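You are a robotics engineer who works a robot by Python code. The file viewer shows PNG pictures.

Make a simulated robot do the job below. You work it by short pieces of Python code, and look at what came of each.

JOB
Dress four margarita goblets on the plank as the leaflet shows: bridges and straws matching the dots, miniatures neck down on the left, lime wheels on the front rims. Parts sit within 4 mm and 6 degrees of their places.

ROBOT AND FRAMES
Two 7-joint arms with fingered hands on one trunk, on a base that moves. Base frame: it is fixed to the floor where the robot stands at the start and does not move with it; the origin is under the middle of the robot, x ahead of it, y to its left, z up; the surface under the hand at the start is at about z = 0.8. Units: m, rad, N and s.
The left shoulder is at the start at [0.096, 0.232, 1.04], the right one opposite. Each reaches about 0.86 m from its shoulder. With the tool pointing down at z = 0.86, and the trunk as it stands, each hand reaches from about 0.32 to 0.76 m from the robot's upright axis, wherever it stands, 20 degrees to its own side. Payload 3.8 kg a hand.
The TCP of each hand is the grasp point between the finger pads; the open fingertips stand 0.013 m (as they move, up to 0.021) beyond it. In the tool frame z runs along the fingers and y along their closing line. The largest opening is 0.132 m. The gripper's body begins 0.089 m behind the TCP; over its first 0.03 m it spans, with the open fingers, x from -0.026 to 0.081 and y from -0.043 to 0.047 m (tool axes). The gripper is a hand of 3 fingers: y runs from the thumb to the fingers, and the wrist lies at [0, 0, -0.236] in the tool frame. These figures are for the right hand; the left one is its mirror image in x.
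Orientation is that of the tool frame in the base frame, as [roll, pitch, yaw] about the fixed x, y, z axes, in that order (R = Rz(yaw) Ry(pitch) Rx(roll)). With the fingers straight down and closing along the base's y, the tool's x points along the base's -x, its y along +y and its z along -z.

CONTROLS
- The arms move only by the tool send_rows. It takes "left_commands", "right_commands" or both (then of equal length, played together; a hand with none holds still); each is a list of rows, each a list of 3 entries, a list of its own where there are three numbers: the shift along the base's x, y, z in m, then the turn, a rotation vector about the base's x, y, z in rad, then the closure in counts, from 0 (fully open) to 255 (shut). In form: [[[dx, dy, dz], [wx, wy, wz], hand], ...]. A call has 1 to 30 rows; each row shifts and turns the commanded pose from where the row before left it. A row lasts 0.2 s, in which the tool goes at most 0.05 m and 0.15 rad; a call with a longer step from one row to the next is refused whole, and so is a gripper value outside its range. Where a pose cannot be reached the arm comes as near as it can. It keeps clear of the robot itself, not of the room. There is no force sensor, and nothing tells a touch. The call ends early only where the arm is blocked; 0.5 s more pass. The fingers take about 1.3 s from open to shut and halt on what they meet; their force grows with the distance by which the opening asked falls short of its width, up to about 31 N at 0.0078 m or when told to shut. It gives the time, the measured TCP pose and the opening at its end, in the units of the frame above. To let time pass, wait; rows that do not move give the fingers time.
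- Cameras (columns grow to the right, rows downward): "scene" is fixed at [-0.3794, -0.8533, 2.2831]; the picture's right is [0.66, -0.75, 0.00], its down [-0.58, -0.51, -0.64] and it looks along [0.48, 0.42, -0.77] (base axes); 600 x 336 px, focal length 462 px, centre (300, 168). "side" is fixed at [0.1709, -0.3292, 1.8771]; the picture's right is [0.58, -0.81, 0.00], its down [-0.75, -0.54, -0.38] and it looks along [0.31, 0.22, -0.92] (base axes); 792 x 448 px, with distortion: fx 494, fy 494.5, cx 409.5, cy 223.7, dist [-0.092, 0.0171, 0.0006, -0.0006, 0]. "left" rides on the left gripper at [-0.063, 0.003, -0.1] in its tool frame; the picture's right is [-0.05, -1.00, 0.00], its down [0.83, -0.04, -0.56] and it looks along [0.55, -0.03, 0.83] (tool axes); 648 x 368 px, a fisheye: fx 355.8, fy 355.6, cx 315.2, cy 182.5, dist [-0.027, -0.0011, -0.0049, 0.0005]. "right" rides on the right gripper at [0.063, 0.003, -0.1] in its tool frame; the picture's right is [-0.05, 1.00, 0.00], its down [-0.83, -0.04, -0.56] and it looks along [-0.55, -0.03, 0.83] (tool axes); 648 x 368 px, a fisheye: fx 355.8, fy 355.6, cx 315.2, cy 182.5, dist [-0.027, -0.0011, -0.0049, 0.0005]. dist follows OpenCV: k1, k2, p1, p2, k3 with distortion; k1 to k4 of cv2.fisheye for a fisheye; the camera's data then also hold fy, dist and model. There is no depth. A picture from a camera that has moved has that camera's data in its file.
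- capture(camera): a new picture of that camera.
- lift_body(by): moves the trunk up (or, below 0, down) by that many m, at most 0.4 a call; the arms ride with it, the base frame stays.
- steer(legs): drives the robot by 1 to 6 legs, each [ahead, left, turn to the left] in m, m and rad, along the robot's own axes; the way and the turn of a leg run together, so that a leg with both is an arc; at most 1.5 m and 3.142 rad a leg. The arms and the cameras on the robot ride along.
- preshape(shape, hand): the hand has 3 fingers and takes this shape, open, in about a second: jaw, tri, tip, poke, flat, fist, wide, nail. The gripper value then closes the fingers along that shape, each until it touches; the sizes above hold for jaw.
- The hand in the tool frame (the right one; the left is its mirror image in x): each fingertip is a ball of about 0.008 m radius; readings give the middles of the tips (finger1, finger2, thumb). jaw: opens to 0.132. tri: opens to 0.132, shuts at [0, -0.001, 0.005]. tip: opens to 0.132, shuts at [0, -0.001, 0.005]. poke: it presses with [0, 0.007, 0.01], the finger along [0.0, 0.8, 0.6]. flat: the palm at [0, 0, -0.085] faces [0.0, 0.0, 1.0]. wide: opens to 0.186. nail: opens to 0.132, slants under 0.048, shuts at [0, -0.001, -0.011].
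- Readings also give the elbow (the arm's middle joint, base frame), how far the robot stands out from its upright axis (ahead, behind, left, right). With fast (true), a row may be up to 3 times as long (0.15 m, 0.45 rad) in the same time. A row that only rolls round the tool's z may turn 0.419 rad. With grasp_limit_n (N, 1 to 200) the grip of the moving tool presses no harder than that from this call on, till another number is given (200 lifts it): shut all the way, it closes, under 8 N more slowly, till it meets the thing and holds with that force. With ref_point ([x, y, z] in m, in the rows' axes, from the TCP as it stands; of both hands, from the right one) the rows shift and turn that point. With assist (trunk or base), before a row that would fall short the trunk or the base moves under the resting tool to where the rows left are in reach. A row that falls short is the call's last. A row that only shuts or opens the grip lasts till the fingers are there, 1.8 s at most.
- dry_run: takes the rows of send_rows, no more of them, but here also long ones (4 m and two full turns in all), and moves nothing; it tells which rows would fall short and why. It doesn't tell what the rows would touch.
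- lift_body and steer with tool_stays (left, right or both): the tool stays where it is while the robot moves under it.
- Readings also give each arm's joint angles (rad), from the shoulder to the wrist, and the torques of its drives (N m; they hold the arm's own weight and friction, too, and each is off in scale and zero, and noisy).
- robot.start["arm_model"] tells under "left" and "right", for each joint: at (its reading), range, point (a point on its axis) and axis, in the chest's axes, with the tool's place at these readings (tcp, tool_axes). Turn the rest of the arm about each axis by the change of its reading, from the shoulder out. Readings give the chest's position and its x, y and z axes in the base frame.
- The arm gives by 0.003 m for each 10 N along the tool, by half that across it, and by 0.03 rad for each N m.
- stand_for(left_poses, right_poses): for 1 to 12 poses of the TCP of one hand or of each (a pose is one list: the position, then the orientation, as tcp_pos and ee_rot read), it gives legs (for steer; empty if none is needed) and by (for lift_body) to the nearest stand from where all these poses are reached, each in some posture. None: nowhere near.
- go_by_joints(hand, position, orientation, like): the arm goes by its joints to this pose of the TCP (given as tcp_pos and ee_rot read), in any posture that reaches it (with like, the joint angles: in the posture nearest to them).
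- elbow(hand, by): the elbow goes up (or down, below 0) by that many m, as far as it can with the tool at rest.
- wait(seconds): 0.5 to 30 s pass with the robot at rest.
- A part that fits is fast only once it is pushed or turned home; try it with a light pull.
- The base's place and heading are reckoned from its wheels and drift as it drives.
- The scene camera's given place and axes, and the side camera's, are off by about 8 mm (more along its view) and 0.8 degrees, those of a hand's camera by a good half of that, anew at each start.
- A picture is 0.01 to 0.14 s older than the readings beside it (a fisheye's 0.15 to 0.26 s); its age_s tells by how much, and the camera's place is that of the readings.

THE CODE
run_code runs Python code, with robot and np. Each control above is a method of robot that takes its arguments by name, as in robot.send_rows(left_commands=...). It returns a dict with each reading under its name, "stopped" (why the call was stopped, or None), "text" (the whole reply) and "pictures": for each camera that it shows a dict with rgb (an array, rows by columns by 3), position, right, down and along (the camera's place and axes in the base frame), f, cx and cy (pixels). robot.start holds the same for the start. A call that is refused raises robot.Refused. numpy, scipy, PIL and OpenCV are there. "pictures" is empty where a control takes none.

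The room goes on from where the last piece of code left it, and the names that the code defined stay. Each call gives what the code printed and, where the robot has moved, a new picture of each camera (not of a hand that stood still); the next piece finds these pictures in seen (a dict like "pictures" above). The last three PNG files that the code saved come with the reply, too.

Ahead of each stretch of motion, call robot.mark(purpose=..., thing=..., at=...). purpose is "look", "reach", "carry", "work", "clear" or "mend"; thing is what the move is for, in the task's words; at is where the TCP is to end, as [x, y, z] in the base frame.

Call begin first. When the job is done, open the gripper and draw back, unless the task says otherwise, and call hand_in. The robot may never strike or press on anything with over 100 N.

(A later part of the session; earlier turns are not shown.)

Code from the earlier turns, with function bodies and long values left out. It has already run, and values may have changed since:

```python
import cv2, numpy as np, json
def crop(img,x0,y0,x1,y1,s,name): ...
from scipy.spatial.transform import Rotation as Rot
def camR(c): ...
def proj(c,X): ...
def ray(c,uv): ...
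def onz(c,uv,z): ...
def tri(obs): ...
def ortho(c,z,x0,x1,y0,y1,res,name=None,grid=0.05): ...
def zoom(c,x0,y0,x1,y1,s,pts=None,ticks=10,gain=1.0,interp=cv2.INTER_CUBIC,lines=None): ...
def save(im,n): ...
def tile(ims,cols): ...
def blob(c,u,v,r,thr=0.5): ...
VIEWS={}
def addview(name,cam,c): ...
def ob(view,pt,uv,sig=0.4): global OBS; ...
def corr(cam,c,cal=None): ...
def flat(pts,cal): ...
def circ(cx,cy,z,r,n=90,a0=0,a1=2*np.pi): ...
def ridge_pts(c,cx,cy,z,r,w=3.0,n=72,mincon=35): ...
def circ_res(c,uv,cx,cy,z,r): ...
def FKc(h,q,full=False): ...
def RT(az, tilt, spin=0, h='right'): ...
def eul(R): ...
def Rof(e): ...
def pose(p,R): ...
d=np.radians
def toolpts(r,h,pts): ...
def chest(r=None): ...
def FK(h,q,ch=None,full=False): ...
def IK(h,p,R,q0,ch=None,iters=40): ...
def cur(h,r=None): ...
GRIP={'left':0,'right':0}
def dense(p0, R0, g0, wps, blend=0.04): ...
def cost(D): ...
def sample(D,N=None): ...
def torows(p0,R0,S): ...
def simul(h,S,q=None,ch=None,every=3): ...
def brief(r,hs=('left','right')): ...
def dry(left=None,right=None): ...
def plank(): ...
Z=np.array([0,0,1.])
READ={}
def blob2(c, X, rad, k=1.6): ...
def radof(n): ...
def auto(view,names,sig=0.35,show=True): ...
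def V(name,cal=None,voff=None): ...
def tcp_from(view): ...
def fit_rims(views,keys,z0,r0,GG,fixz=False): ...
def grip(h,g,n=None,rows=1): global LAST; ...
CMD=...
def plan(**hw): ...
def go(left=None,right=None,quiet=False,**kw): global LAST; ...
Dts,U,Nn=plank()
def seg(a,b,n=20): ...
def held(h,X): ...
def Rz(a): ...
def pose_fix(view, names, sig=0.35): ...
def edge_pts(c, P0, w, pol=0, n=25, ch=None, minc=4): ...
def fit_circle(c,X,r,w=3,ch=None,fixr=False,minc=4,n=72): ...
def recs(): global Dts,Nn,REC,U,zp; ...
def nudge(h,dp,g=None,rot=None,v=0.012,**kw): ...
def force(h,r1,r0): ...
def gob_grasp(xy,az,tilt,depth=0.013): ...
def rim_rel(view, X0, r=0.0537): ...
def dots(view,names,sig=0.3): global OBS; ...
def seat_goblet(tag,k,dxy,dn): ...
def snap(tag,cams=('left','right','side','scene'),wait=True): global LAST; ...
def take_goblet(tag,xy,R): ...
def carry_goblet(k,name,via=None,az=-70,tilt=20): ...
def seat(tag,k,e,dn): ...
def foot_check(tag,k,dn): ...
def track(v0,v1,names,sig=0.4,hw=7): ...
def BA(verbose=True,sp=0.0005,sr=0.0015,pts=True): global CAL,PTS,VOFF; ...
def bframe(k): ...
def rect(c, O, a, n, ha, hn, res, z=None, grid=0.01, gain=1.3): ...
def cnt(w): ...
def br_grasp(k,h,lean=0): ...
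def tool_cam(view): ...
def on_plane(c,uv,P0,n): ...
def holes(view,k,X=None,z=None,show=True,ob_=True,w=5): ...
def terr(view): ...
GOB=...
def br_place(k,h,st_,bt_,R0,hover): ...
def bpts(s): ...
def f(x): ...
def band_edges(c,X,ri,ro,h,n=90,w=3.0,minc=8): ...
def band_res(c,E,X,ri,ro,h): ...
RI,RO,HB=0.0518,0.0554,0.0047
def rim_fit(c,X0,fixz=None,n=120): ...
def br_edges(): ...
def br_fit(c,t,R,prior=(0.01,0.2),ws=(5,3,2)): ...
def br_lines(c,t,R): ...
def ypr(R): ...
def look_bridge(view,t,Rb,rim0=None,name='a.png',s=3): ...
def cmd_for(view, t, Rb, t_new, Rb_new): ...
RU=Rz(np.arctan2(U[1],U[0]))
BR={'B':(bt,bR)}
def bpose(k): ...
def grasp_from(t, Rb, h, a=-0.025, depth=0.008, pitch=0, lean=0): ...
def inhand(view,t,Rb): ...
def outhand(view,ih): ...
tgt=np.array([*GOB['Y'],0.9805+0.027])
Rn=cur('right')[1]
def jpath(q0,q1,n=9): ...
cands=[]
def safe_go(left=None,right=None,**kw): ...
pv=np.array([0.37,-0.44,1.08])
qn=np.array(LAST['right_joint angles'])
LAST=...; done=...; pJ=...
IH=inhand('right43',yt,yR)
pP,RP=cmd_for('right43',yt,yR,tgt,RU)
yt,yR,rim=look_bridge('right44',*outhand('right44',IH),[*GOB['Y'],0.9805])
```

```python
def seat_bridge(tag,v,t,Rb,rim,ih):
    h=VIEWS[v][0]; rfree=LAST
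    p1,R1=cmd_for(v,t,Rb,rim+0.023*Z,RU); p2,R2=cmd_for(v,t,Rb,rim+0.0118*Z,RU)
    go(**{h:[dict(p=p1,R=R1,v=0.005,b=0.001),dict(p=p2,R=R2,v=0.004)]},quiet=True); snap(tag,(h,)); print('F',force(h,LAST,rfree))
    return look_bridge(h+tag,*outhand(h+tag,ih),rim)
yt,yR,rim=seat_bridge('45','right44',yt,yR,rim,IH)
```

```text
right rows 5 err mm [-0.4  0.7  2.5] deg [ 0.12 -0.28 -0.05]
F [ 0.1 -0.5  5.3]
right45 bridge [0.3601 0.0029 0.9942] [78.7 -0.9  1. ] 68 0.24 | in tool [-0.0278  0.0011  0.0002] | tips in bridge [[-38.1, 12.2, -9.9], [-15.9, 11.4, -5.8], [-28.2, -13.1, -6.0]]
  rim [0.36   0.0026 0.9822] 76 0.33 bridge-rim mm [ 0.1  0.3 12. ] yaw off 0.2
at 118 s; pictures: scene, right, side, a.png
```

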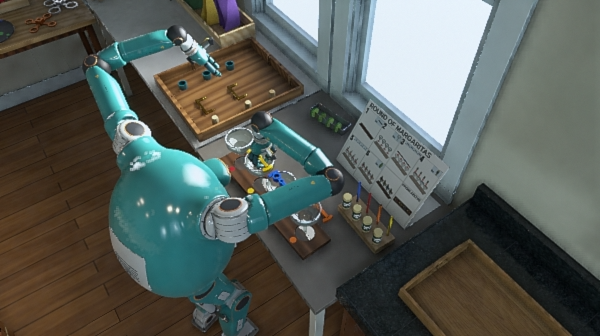

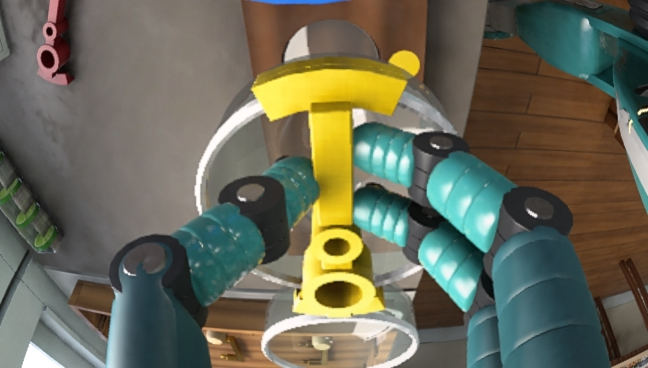

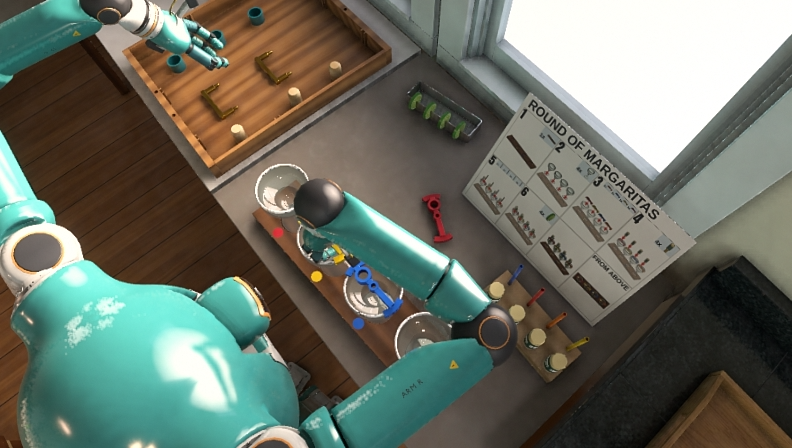

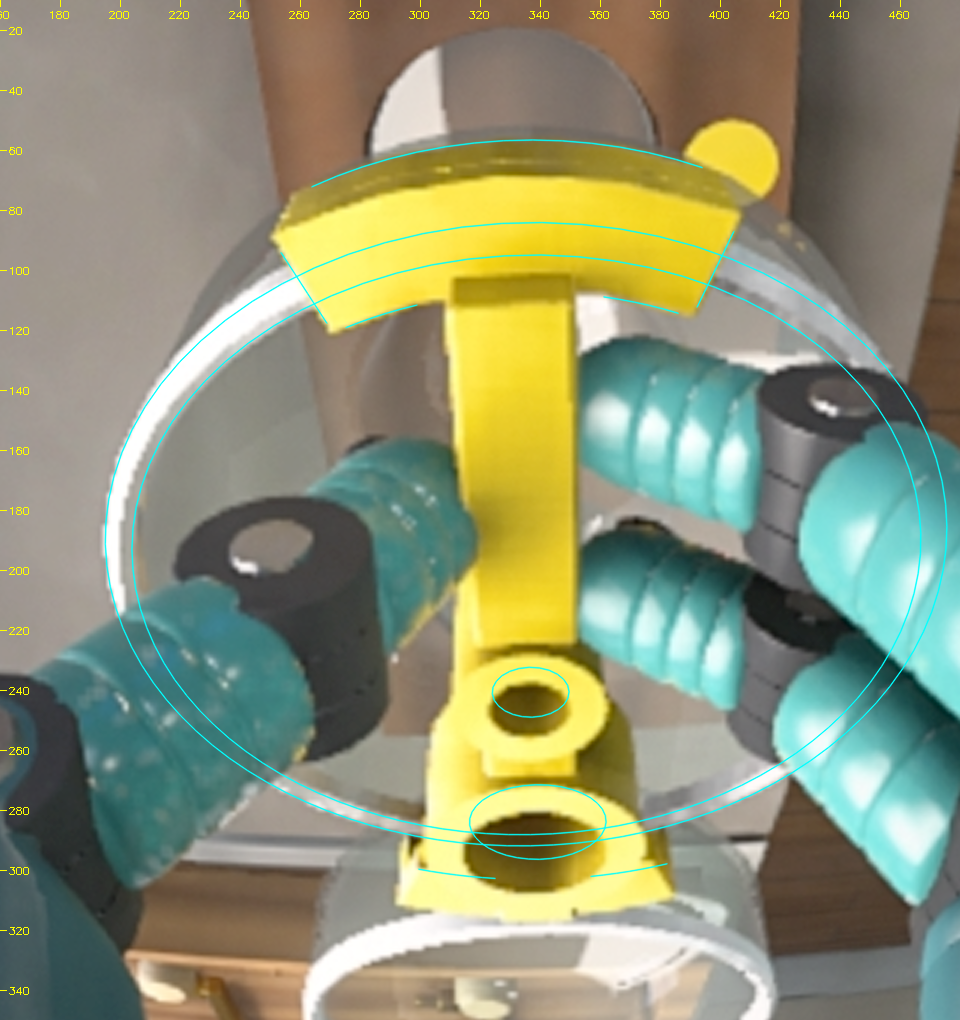

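```python
def br_best(c,t,Rb,pitches=(0,-2,-4,2,4),dzs=(0,)):
    best=None
    for pa in pitches:
        for dz in dzs:
            R2=Rb@Rot.from_rotvec([0,d(pa),0]).as_matrix(); piv=np.array([-0.04,0,-0.008]); t2=t+Rb@piv-R2@piv+dz*Z
            try: f=br_fit(c,t2,R2)
            except Exception: continue
            sc=f[2]/(0.3+f[3])
            if best is None or sc>best[0]: best=(sc,f)
            if f[2]>112 and f[3]<0.33: return f
    return best[1]
_brfit=br_fit
def look_bridge(view,t,Rb,rim0=None,name='a.png',s=3,fixz=None):
    c=corr(*VIEWS[view]); t,Rb,n_,md=br_best(c,t,Rb); p,R=tcp_from(view); L=br_lines(c,t,Rb); rim=None
    print(view,'bridge',t,ypr(Rb),n_,'%.2f'%md,'| in tool',R.T@(t-p),'| tips in bridge',np.round(1000*((toolpts({'x_tcp_pos':p,'x_ee_rot':eul(R)},'x',READ[view][VIEWS[view][0]+'_fingertips'])-t)@Rb),1).tolist())
    if rim0 is not None:
        rim,n_,md=rim_fit(c,rim0,fixz); print('  rim',rim,n_,'%.2f'%md,'bridge-rim mm',np.round(1000*(t-rim),1),'along/across',np.round(1000*np.array([(t-rim)@U,(t-rim)@Nn]),1),'yaw off %.1f'%(ypr(Rb)[0]-np.degrees(np.arctan2(U[1],U[0]))))
        L+=[proj(c,circ(*rim,RO)),proj(c,circ(*rim,RI))]
    save(zoom(c,160,10,480,350,s,ticks=20,gain=1.3,lines=L),name); return t,Rb,rim
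yt,yR,rim=look_bridge('right45',*outhand('right45',IH),rim)
for v in('right42','right44','right45'):
    c=corr(*VIEWS[v]); print(v,[np.round(rim_fit(c,[*GOB['Y'],z],z)[0],4) for z in(0.980,0.982)],'R',rim_fit(c,[*GOB['R'],0.981]))
save(tile([zoom(V(v),270,240,410,340,6,gain=0.8) for v in('right44','right45')],2),'b.png')
```

```text
right45 bridge [0.3599 0.0011 0.9985] [78.1 -4.7 -0.3] 119 0.25 | in tool [-0.0266  0.0007 -0.0043] | tips in bridge [[-37.3, 12.2, -11.5], [-15.0, 11.6, -8.9], [-27.0, -13.0, -8.9]]
  rim [0.36   0.0026 0.9822] 76 0.34 bridge-rim mm [-0.1 -1.4 16.3] along/across [-1.4  0.2] yaw off -0.4
right42 [array([0.3585, 0.0052, 0.98  ]), array([0.3584, 0.0015, 0.982 ])] R (array([0.3886, 0.1384, 0.9823]), 219, np.float64(0.3208207041911103))
right44 [array([0.36  , 0.0023, 0.9807]), array([0.3607, 0.001 , 0.982 ])] R (array([0.3895, 0.1389, 0.9812]), 208, np.float64(0.2976978194325131))
right45 [array([0.36  , 0.0026, 0.9822]), array([0.36  , 0.0026, 0.9821])] R (array([0.3898, 0.1396, 0.9825]), 156, np.float64(0.2779649552026913))
at 118 s; pictures: a.png, b.png
```

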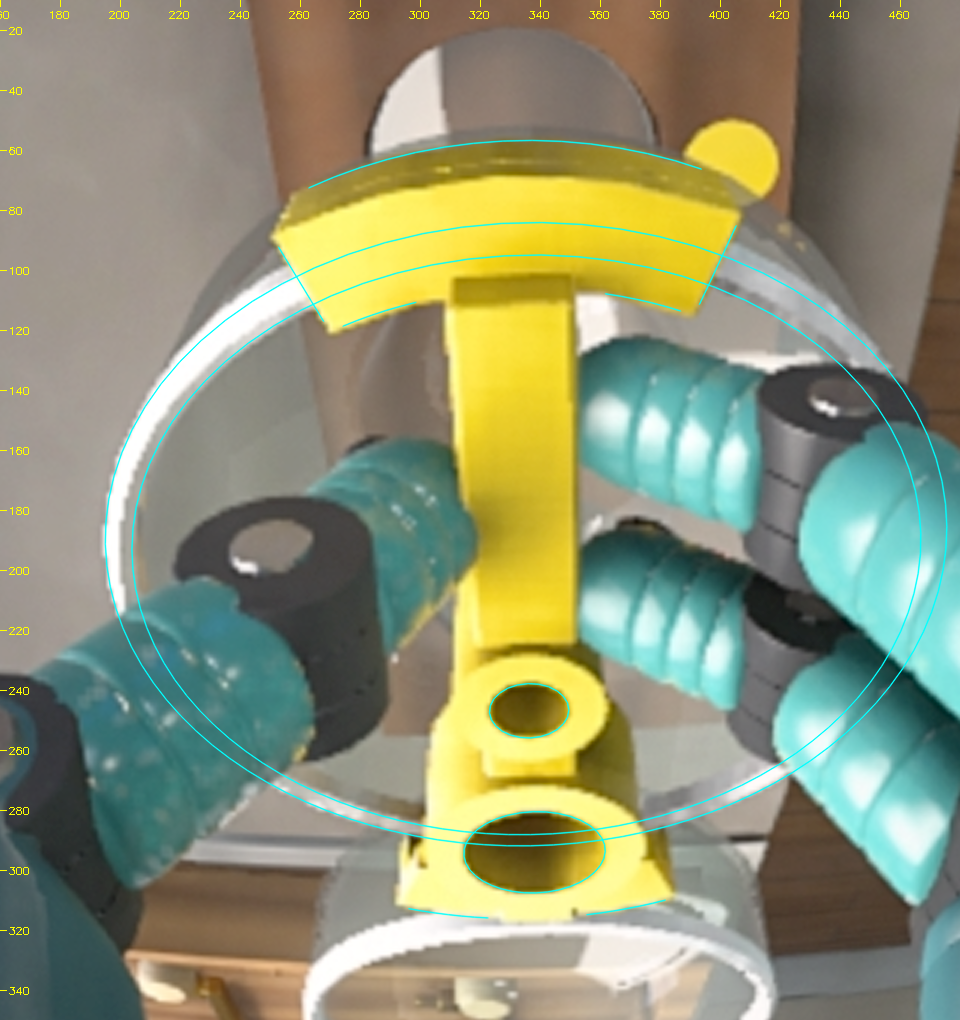

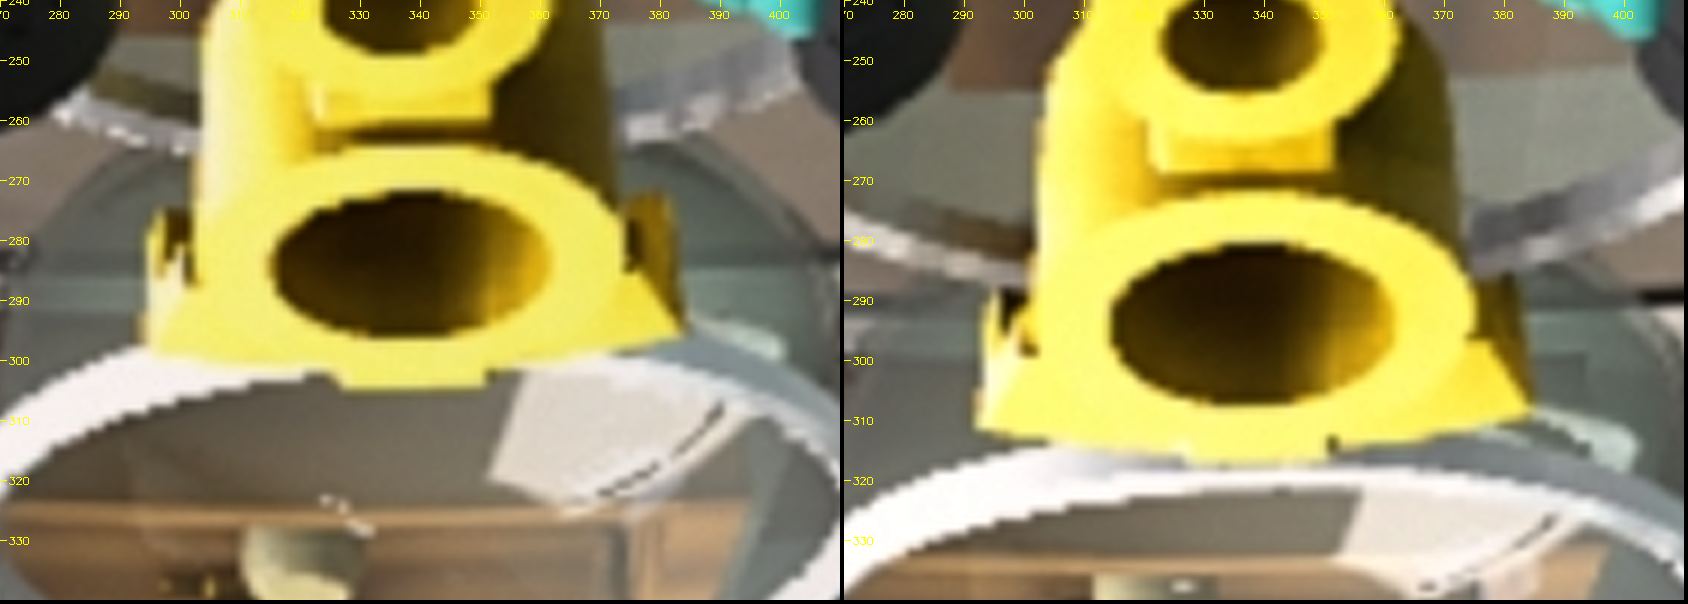

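```python
robot.mark(purpose='mend',thing='yellow bridge',at=[float(x) for x in CMD['right'][0]+0.0013*U])
IH2=inhand('right45',yt,yR); p0=CMD['right'][0]
go(right=[dict(p=p0+0.007*Z,v=0.005,b=0.001),dict(p=p0+0.008*Z+0.0013*U,v=0.003)],quiet=True); snap('46',('right',))
yt,yR,rim=look_bridge('right46',*outhand('right46',IH2),rim); print(terr('right46'))
```

```text
right rows 3 err mm [ 0.7 -0.4 -0.6] deg [-0.06 -0.07 -0.09]
right46 bridge [0.3611 0.0014 1.0026] [78.4 -3.3 -1.3] 116 0.25 | in tool [-0.0267  0.001  -0.0029] | tips in bridge [[-37.2, 12.3, -10.7], [-13.8, 12.7, -8.4], [-27.1, -13.0, -8.4]]
  rim [0.3609 0.0019 0.9808] 78 0.41 bridge-rim mm [ 0.2 -0.5 21.8] along/across [-0.5  0.3] yaw off -0.1
(array([ 0.0015, -0.0006,  0.001 ]), array([-0.0015, -0.0046, -0.0002]))
at 119 s; pictures: scene, right, side, a.png
```

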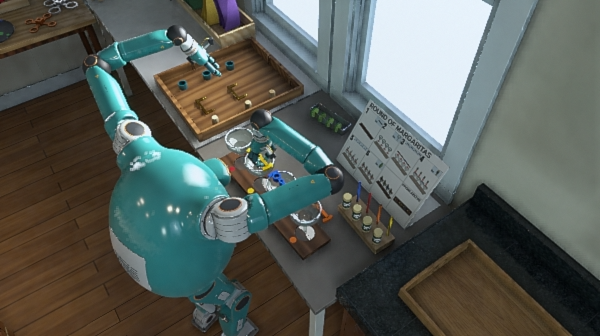

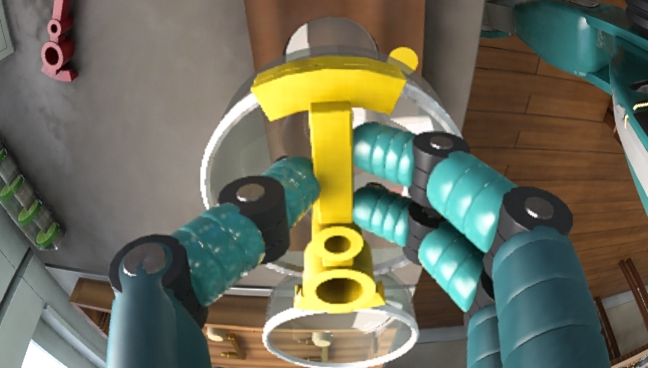

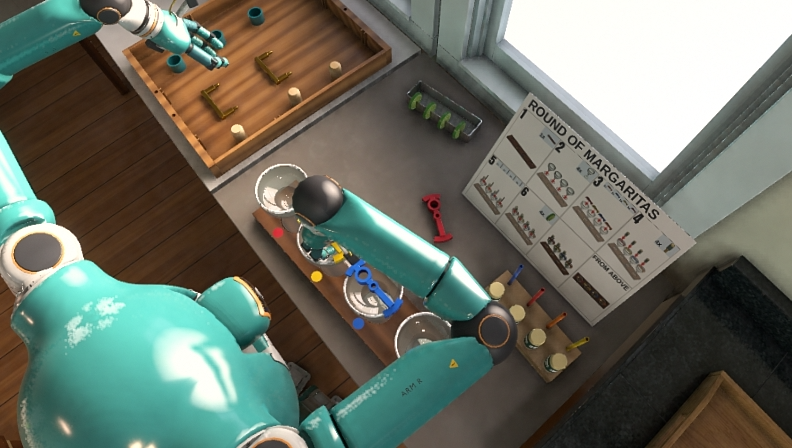

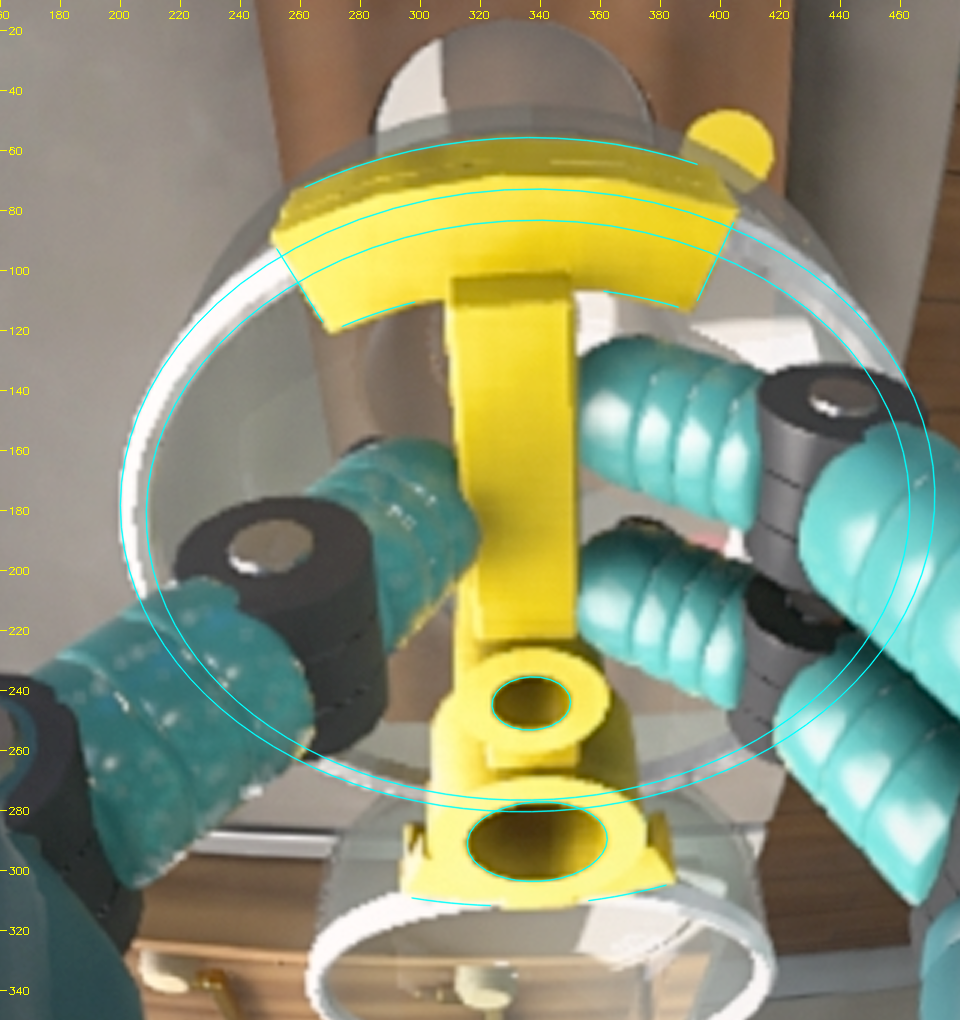

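```python
import inspect
print(yt,ypr(yR),rim)
print(CMD, GRIP)
```

```text
[0.3611 0.0014 1.0026] [78.4 -3.3 -1.3] [0.3609 0.0019 0.9808]
{'left': (array([0.5 , 0.36, 1.12]), array([[-0.8138,  0.342 ,  0.4698],
       [ 0.2962,  0.9397, -0.171 ],
       [-0.5   ,  0.    , -0.866 ]])), 'right': (array([ 0.3548, -0.0237,  0.9954]), array([[-0.2231, -0.9733,  0.0543],
       [-0.9669,  0.228 ,  0.1142],
       [-0.1235, -0.027 , -0.992 ]]))} {'left': 211, 'right': 255}
at 119 s; pictures: none, as the robot has not moved
```

```python
brief(LAST)
_=look_bridge('right46',yt,yR,rim)
```

```text
t 119.4 stopped None chest [-0.0116, 0.0004, 1.1778] base [-0.0019, 0.0017, -0.0]
left [0.4987, 0.363, 1.1193] [-3.139, 0.527, 2.787] open 0.0219 tips [[-0.0116, 0.0191, 0.0058], [0.0117, 0.0188, 0.0052], [0.0001, -0.0203, 0.004]] 
   q [1.374, 1.693, -0.925, 1.871, -1.389, 1.215, -1.342] tq [8.84, 5.35, 5.7, -0.95, -0.04, -0.35, -0.14] elb [0.1256, 0.5368, 1.2698]
right [0.3554, -0.0241, 0.995] [-3.111, 0.126, -1.797] open 0.0101 tips [[0.0115, 0.0125, 0.0052], [-0.012, 0.0134, 0.0044], [0.0006, -0.0126, 0.0038]] 
   q [1.491, 0.719, -1.005, 2.084, -1.621, 1.676, 1.871] tq [14.36, 3.85, 6.01, 0.38, -0.08, -0.08, 0.0] elb [0.3399, -0.3445, 1.1684]
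right46 bridge [0.3611 0.0014 1.0026] [78.4 -3.3 -1.3] 116 0.25 | in tool [-0.0267  0.001  -0.0029] | tips in bridge [[-37.2, 12.3, -10.7], [-13.8, 12.7, -8.4], [-27.1, -13.0, -8.4]]
  rim [0.3609 0.0019 0.9808] 78 0.41 bridge-rim mm [ 0.2 -0.5 21.8] along/across [-0.5  0.3] yaw off -0.1
at 119 s; pictures: a.png
```

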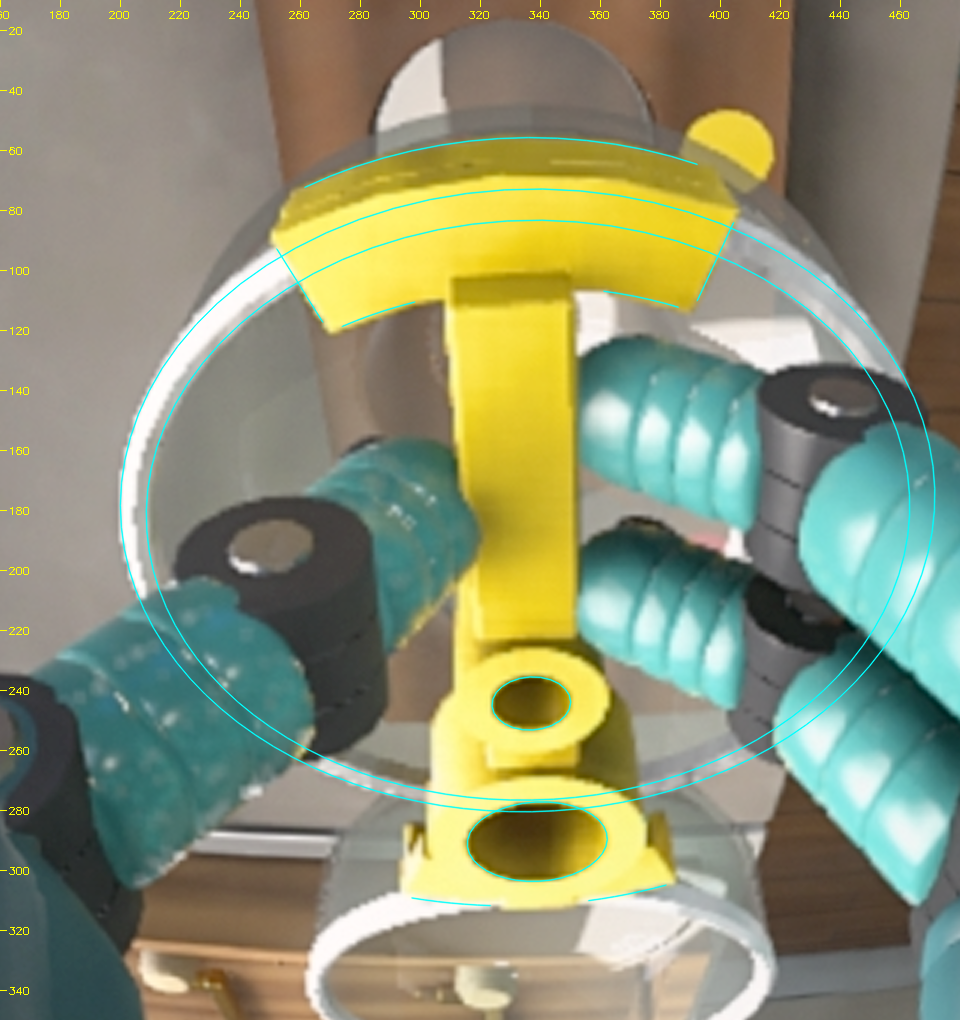

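```python
robot.mark(purpose='carry',thing='yellow bridge',at=[0.356,-0.023,0.986])
IH=inhand('right46',yt,yR); rfree=LAST
Rm=RU@Rot.from_rotvec([0,d(-1.2),0]).as_matrix()
print(ypr(Rm),ypr(RU))
p1,R1=cmd_for('right46',yt,yR,rim+0.0008*U+0.0222*Z,Rm)
p2,R2=cmd_for('right46',yt,yR,rim+0.0008*U+0.0168*Z,RU)
go(right=[dict(p=p1,R=R1,v=0.004,w=0.05,b=0.0005),dict(p=p2,R=R2,v=0.004,w=0.05)],quiet=True)
snap('47',('right',)); print('F',force('right',LAST,rfree), terr('right47'))
yt,yR,rim2=look_bridge('right47',*outhand('right47',IH),rim)
```

```text
[78.5 -1.2 -0. ] [78.5  0.   0. ]
right rows 3 err mm [-0.8  0.1  1.7] deg [ 0.07 -0.14 -0.1 ]
F [ 0.   0.4 -0.4] (array([-0.0001, -0.0018,  0.0025]), array([ 0.0008, -0.0026, -0.0023]))
right47 bridge [0.3595 0.0015 0.9991] [78.4  0.   0.5] 119 0.28 | in tool [-0.0267  0.001  -0.0029] | tips in bridge [[-37.2, 12.4, -10.9], [-13.8, 12.7, -8.5], [-27.1, -13.0, -8.4]]
  rim [0.3603 0.0005 0.982 ] 75 0.38 bridge-rim mm [-0.8  1.  17.1] along/across [ 0.8 -1. ] yaw off -0.1
at 121 s; pictures: scene, right, side, a.png
```

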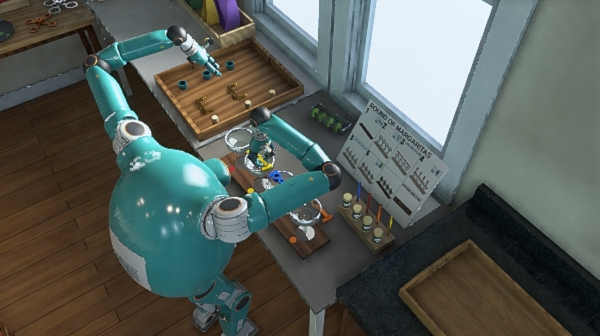

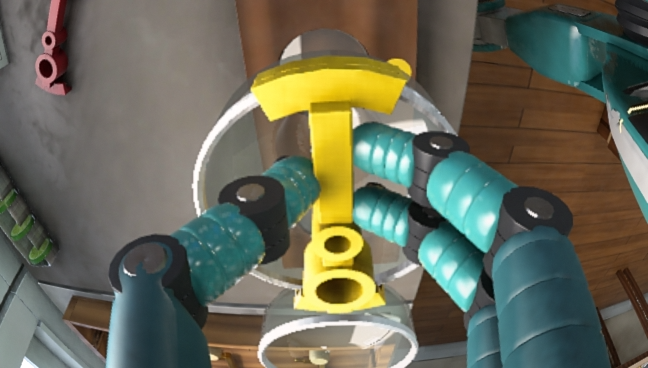

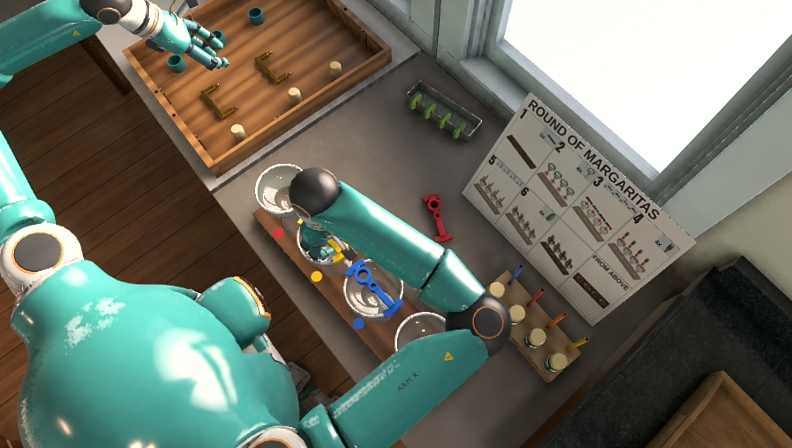

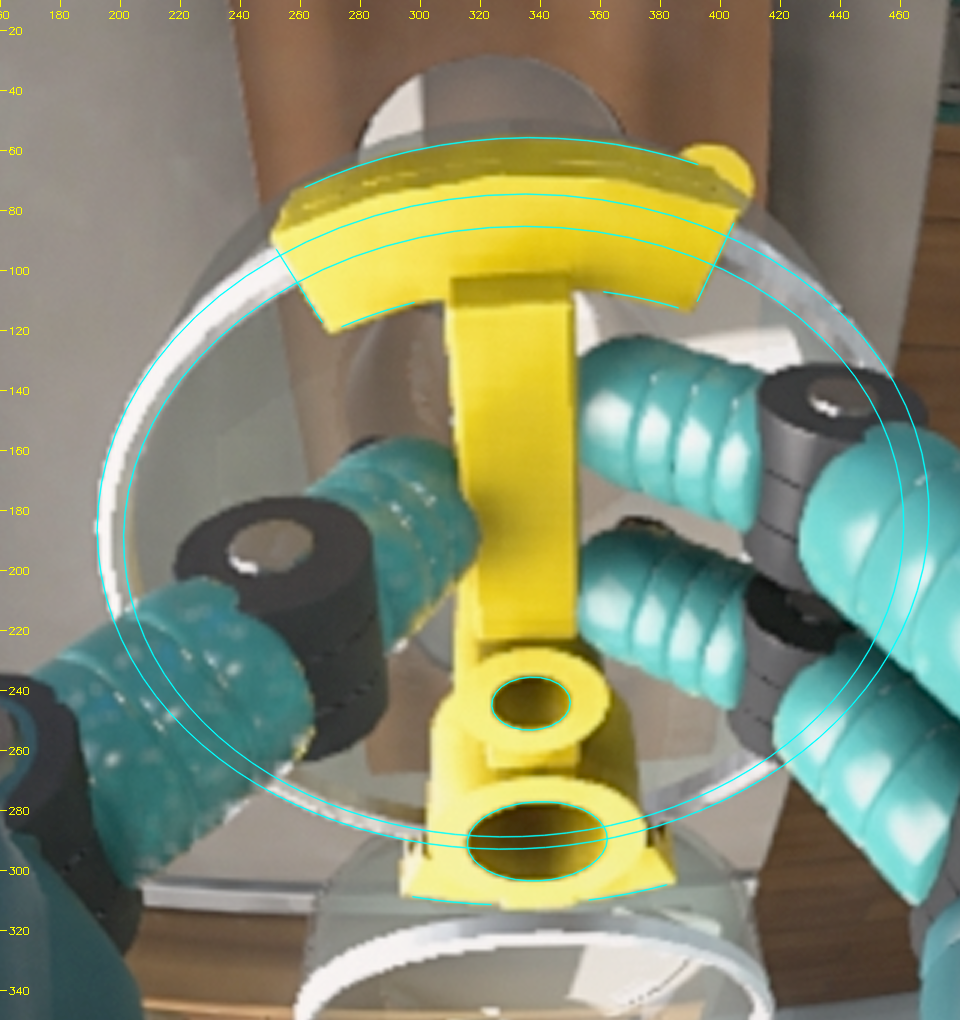

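```python
p2,R2=cmd_for('right47',yt,yR,rim2+0.0005*U+0.0116*Z,RU)
go(right=[dict(p=p2,R=R2,v=0.003,w=0.05)],quiet=True)
snap('48',('right',)); print('F',force('right',LAST,rfree), terr('right48'))
yt,yR,rim3=look_bridge('right48',*outhand('right48',IH),rim2)
```

```text
right rows 3 err mm [-0.5  0.5  1.8] deg [ 0.19  0.35 -0.15]
F [ 0.5 -0.2  1.9] (array([-0.0009,  0.0004,  0.0025]), array([ 0.0017,  0.0055, -0.0038]))
right48 bridge [0.3598 0.0031 0.9942] [78.3 -0.3 -0.3] 117 0.24 | in tool [-0.0266  0.001  -0.0035] | tips in bridge [[-37.2, 12.4, -11.1], [-14.0, 12.6, -7.8], [-27.0, -12.9, -8.9]]
  rim [0.3592 0.0022 0.9817] 80 0.29 bridge-rim mm [ 0.6  0.9 12.5] along/across [1.  0.4] yaw off -0.2
at 122 s; pictures: scene, right, side, a.png
```

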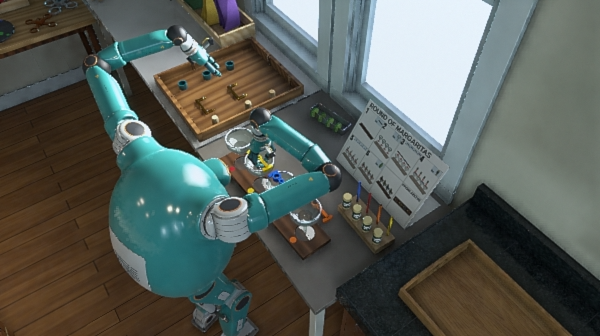

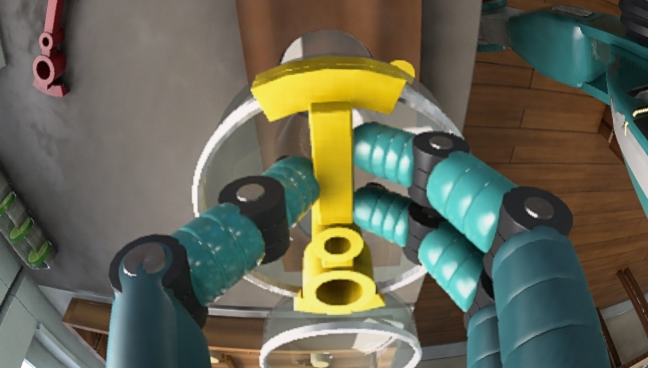

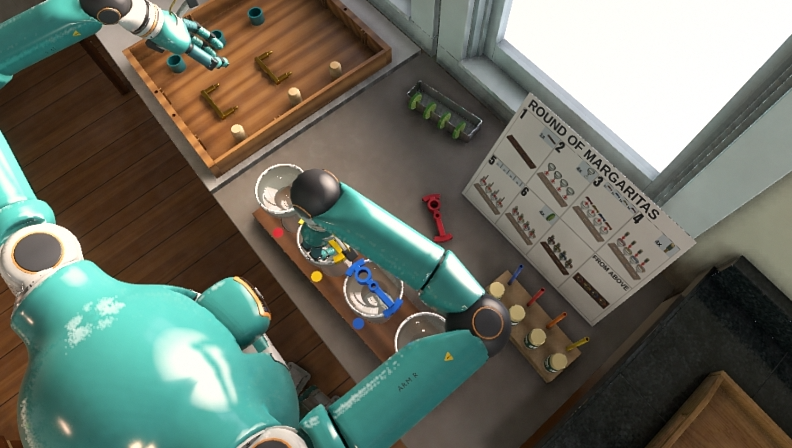

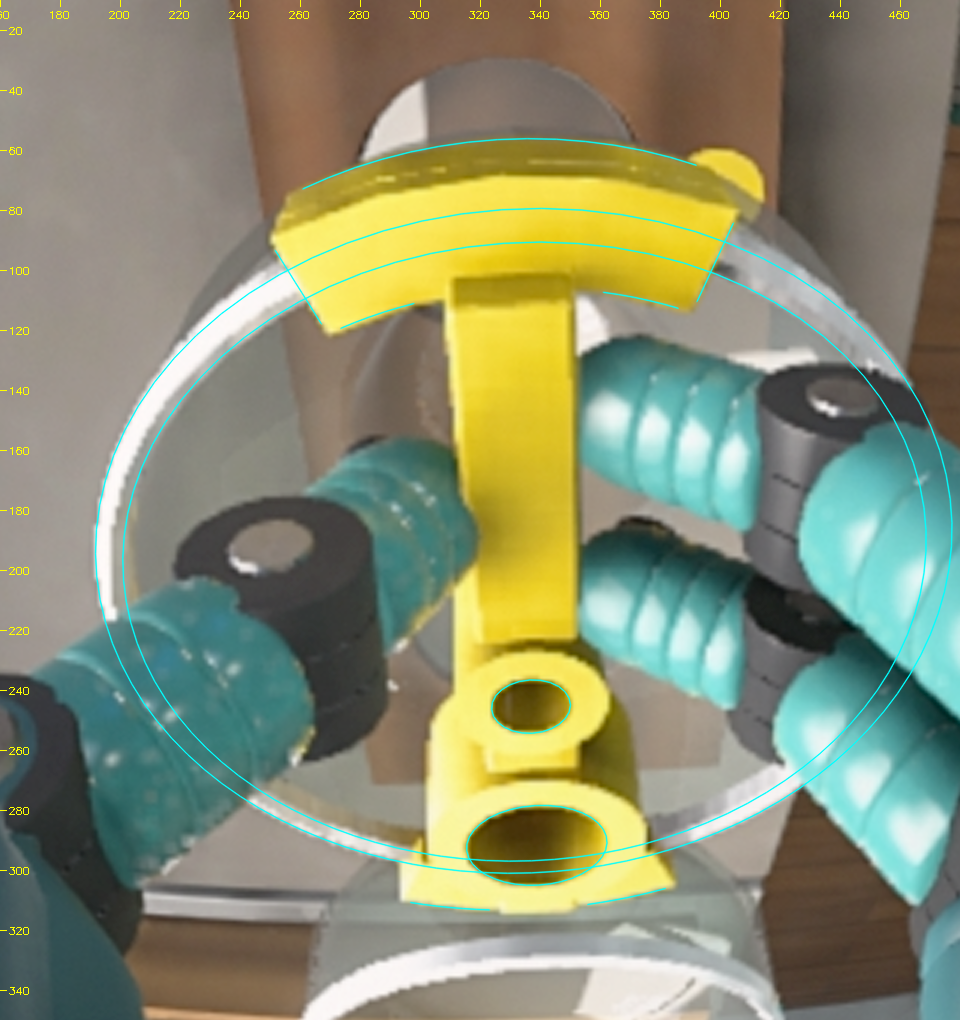

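```python
robot.mark(purpose='clear',thing='yellow bridge',at=[0.356,-0.023,1.05])
grip('right',cnt(0.026))
snap('49',('right',),wait=False)
yt,yR,rim4=look_bridge('right49',yt,yR,rim3)
BR['Y']=(yt,yR,rim4)
print(BR)
t0,R0=bpose('R'); print(t0,ypr(R0))
pg,Rg=grasp_from(t0,R0,'right'); print(pg,eul(Rg))
p=CMD['right'][0]
W=[dict(p=p+[0,0,0.05],v=0.03,b=0.02),dict(p=[pg[0]-0.03,pg[1]+0.0,1.03],R=Rg,b=0.05),dict(p=pg+0.05*Z,R=Rg,g=cnt(0.03))]
SS=dry(right=W)
```

```text
t 123.4 stopped None chest [-0.0116, 0.0004, 1.1778] base [-0.0019, 0.0017, -0.0]
right [0.3555, -0.0228, 0.9858] [-3.136, 0.07, -1.8] open 0.0257 tips [[0.0124, 0.0197, 0.0057], [-0.0114, 0.0199, 0.0045], [0.0001, -0.0209, 0.0039]] 
   q [1.501, 0.681, -1.037, 2.032, -1.606, 1.702, 1.862] tq [14.56, 3.64, 6.0, 0.38, -0.04, -0.02, 0.0] elb [0.3382, -0.3327, 1.1653]
right49 bridge [0.3597 0.003  0.993 ] [77.9 -0.3 -0.3] 117 0.25 | in tool [-0.0267  0.0009 -0.0044] | tips in bridge [[-38.0, 19.5, -12.5], [-14.3, 19.3, -9.8], [-26.6, -21.3, -9.9]]
  rim [0.3593 0.002  0.9806] 82 0.41 bridge-rim mm [ 0.4  0.9 12.5] along/across [1.  0.2] yaw off -0.6
{'B': (array([ 0.3322, -0.1365,  0.9925]), array([[ 0.2008, -0.9796, -0.0061],
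       [ 0.9796,  0.2008, -0.0027],
       [ 0.0038, -0.0055,  1.    ]])), 'Y': (array([0.3597, 0.003 , 0.993 ]), array([[ 0.2096, -0.9778, -0.0064],
       [ 0.9778,  0.2096, -0.0045],
       [ 0.0058, -0.0053,  1.    ]]), array([0.3593, 0.002 , 0.9806]))}
[ 0.5817 -0.1194  0.8254] [48.7  0.   0. ]
[ 0.565  -0.138   0.8224] [ 3.1416  0.     -2.2923]
11 rows; every row is in reach
right fingertips at the last pose, as now bent (base frame): [[0.542, -0.133, 0.867], [0.558, -0.115, 0.868], [0.582, -0.152, 0.868]]
at 123 s; pictures: scene, right, side, a.png
```

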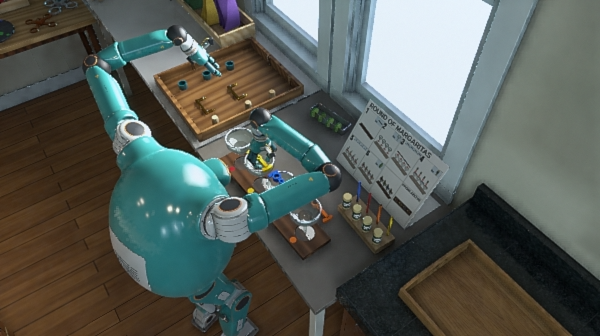

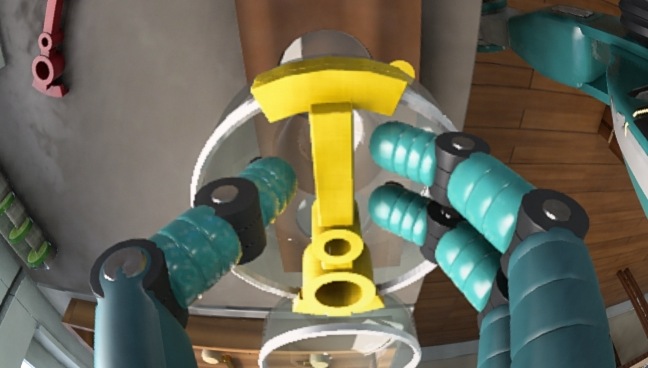

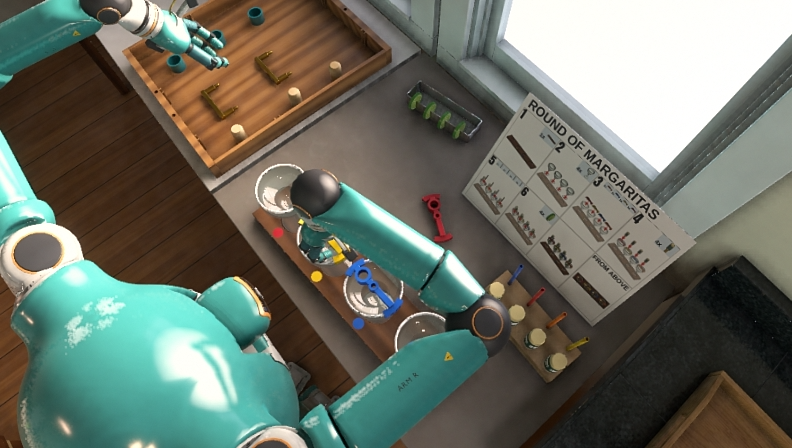

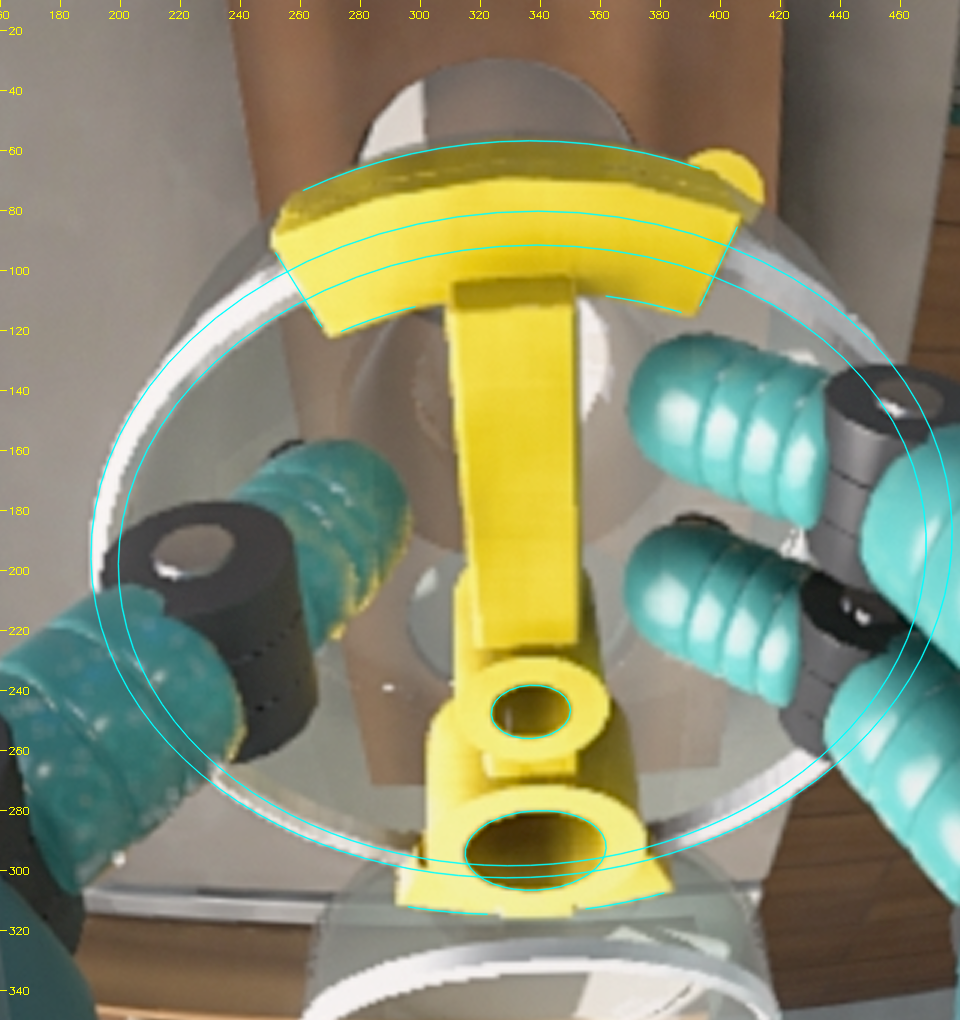

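```python
q=simul('right',SS['right']+[(pg,Rg,0)],every=2)
pr,Rr=grasp_from(np.r_[GOB['R'][:2],0.993],RU,'right')
S2=sample(dense(pg,Rg,255,[dict(p=pg+[0,0,0.1],b=0.05),dict(p=[0.5,0.02,1.04],b=0.05),dict(p=pr+0.04*Z,R=Rr)]))
q=simul('right',S2,q,every=2)
```

```text
right 0 err 0.000 [ 0.356 -0.023  1.002] q [ 1.53  0.69 -1.02  2.03 -1.57  1.72  1.86] elb [ 0.34 -0.33  1.17] wr [ 0.35 -0.04  1.24]
right 2 err 0.000 [ 0.392 -0.046  1.035] q [ 1.57  0.74 -0.97  1.92 -1.51  1.77  1.82] elb [ 0.34 -0.34  1.19] wr [ 0.39 -0.06  1.27]
right 4 err 0.000 [ 0.462 -0.091  1.033] q [ 1.56  0.79 -0.99  1.69 -1.55  1.79  1.74] elb [ 0.33 -0.36  1.2 ] wr [ 0.46 -0.1   1.27]
right 6 err 0.000 [ 0.53  -0.133  1.015] q [ 1.56  0.78 -1.03  1.4  -1.61  1.77  1.64] elb [ 0.33 -0.35  1.19] wr [ 0.53 -0.13  1.25]
right 8 err 0.000 [ 0.553 -0.138  0.936] q [ 1.47  0.71 -1.09  1.29 -1.71  1.64  1.57] elb [ 0.34 -0.34  1.16] wr [ 0.55 -0.14  1.17]
right 10 err 0.000 [ 0.565 -0.138  0.872] q [ 1.4   0.64 -1.13  1.17 -1.77  1.53  1.51] elb [ 0.33 -0.33  1.13] wr [ 0.56 -0.14  1.11]
right 11 err 0.000 [ 0.565 -0.138  0.822] q [ 1.34  0.59 -1.16  1.11 -1.81  1.45  1.48] elb [ 0.33 -0.32  1.1 ] wr [ 0.56 -0.14  1.06]
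right 0 err 0.000 [ 0.565 -0.138  0.845] q [ 1.37  0.62 -1.15  1.14 -1.79  1.49  1.5 ] elb [ 0.33 -0.32  1.11] wr [ 0.56 -0.14  1.08]
right 2 err 0.000 [ 0.559 -0.124  0.925] q [ 1.47  0.66 -1.1   1.23 -1.72  1.62  1.57] elb [ 0.34 -0.33  1.15] wr [ 0.56 -0.12  1.16]
right 4 err 0.000 [ 0.535 -0.064  0.977] q [ 1.57  0.59 -1.07  1.28 -1.68  1.71  1.72] elb [ 0.35 -0.3   1.18] wr [ 0.53 -0.06  1.21]
right 6 err 0.000 [ 0.507 -0.001  1.023] q [ 1.68  0.48 -1.05  1.27 -1.64  1.78  1.84] elb [ 0.35 -0.25  1.2 ] wr [ 0.51 -0.    1.26]
right 8 err 0.000 [0.455 0.056 1.036] q [ 1.72  0.38 -1.04  1.36 -1.61  1.8   1.84] elb [ 0.35 -0.22  1.21] wr [0.46 0.06 1.27]
right 10 err 0.000 [0.4   0.101 1.031] q [ 1.74  0.29 -1.05  1.45 -1.59  1.79  1.78] elb [ 0.35 -0.19  1.2 ] wr [0.4  0.1  1.27]
right 11 err 0.000 [0.385 0.113 1.03 ] q [ 1.75  0.26 -1.05  1.46 -1.59  1.79  1.75] elb [ 0.35 -0.18  1.2 ] wr [0.38 0.11 1.27]
at 123 s; pictures: none, as the robot has not moved
```

```python
robot.mark(purpose='reach',thing='red bridge',at=list(pg))
W=[dict(p=p+[0,0,0.05],v=0.025,b=0.02),dict(p=[pg[0]-0.03,pg[1]+0.0,1.03],R=Rg,b=0.06),dict(p=pg+0.04*Z,R=Rg,g=cnt(0.03))]
safe_go(right=W)
snap('50',('right','side'))
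print(terr('right50'))
rt,rR,_=look_bridge('right50',t0,R0)
```

```text
right rows 11 err mm [ 0.5  1.8 -1.1] deg [-0.06 -0.07  0.13]
t 126.1 stopped None chest [-0.0112, 0.0003, 1.1781] base [-0.0019, 0.0017, -0.0]
right [0.5655, -0.1362, 0.8613] [-3.14, 0.0, -2.29] open 0.0294 tips [[0.0119, 0.023, 0.0054], [-0.0127, 0.0218, 0.0054], [-0.0004, -0.0237, 0.0036]] 
   q [1.421, 0.641, -1.204, 1.157, -1.726, 1.478, 1.511] tq [17.71, 5.69, 5.38, 1.33, -0.11, -0.06, 0.05] elb [0.3368, -0.3266, 1.1262]
(array([ 0.0005,  0.0001, -0.0022]), array([0.    , 0.001 , 0.0028]))
right50 bridge [ 0.5835 -0.1188  0.8231] [49.1 -0.1 -0.1] 118 0.30 | in tool [-0.0263 -0.001   0.0371] | tips in bridge [[-38.0, 24.1, 31.9], [-13.4, 22.8, 31.8], [-25.9, -22.7, 33.5]]
at 127 s; pictures: scene, right, side, a.png
```

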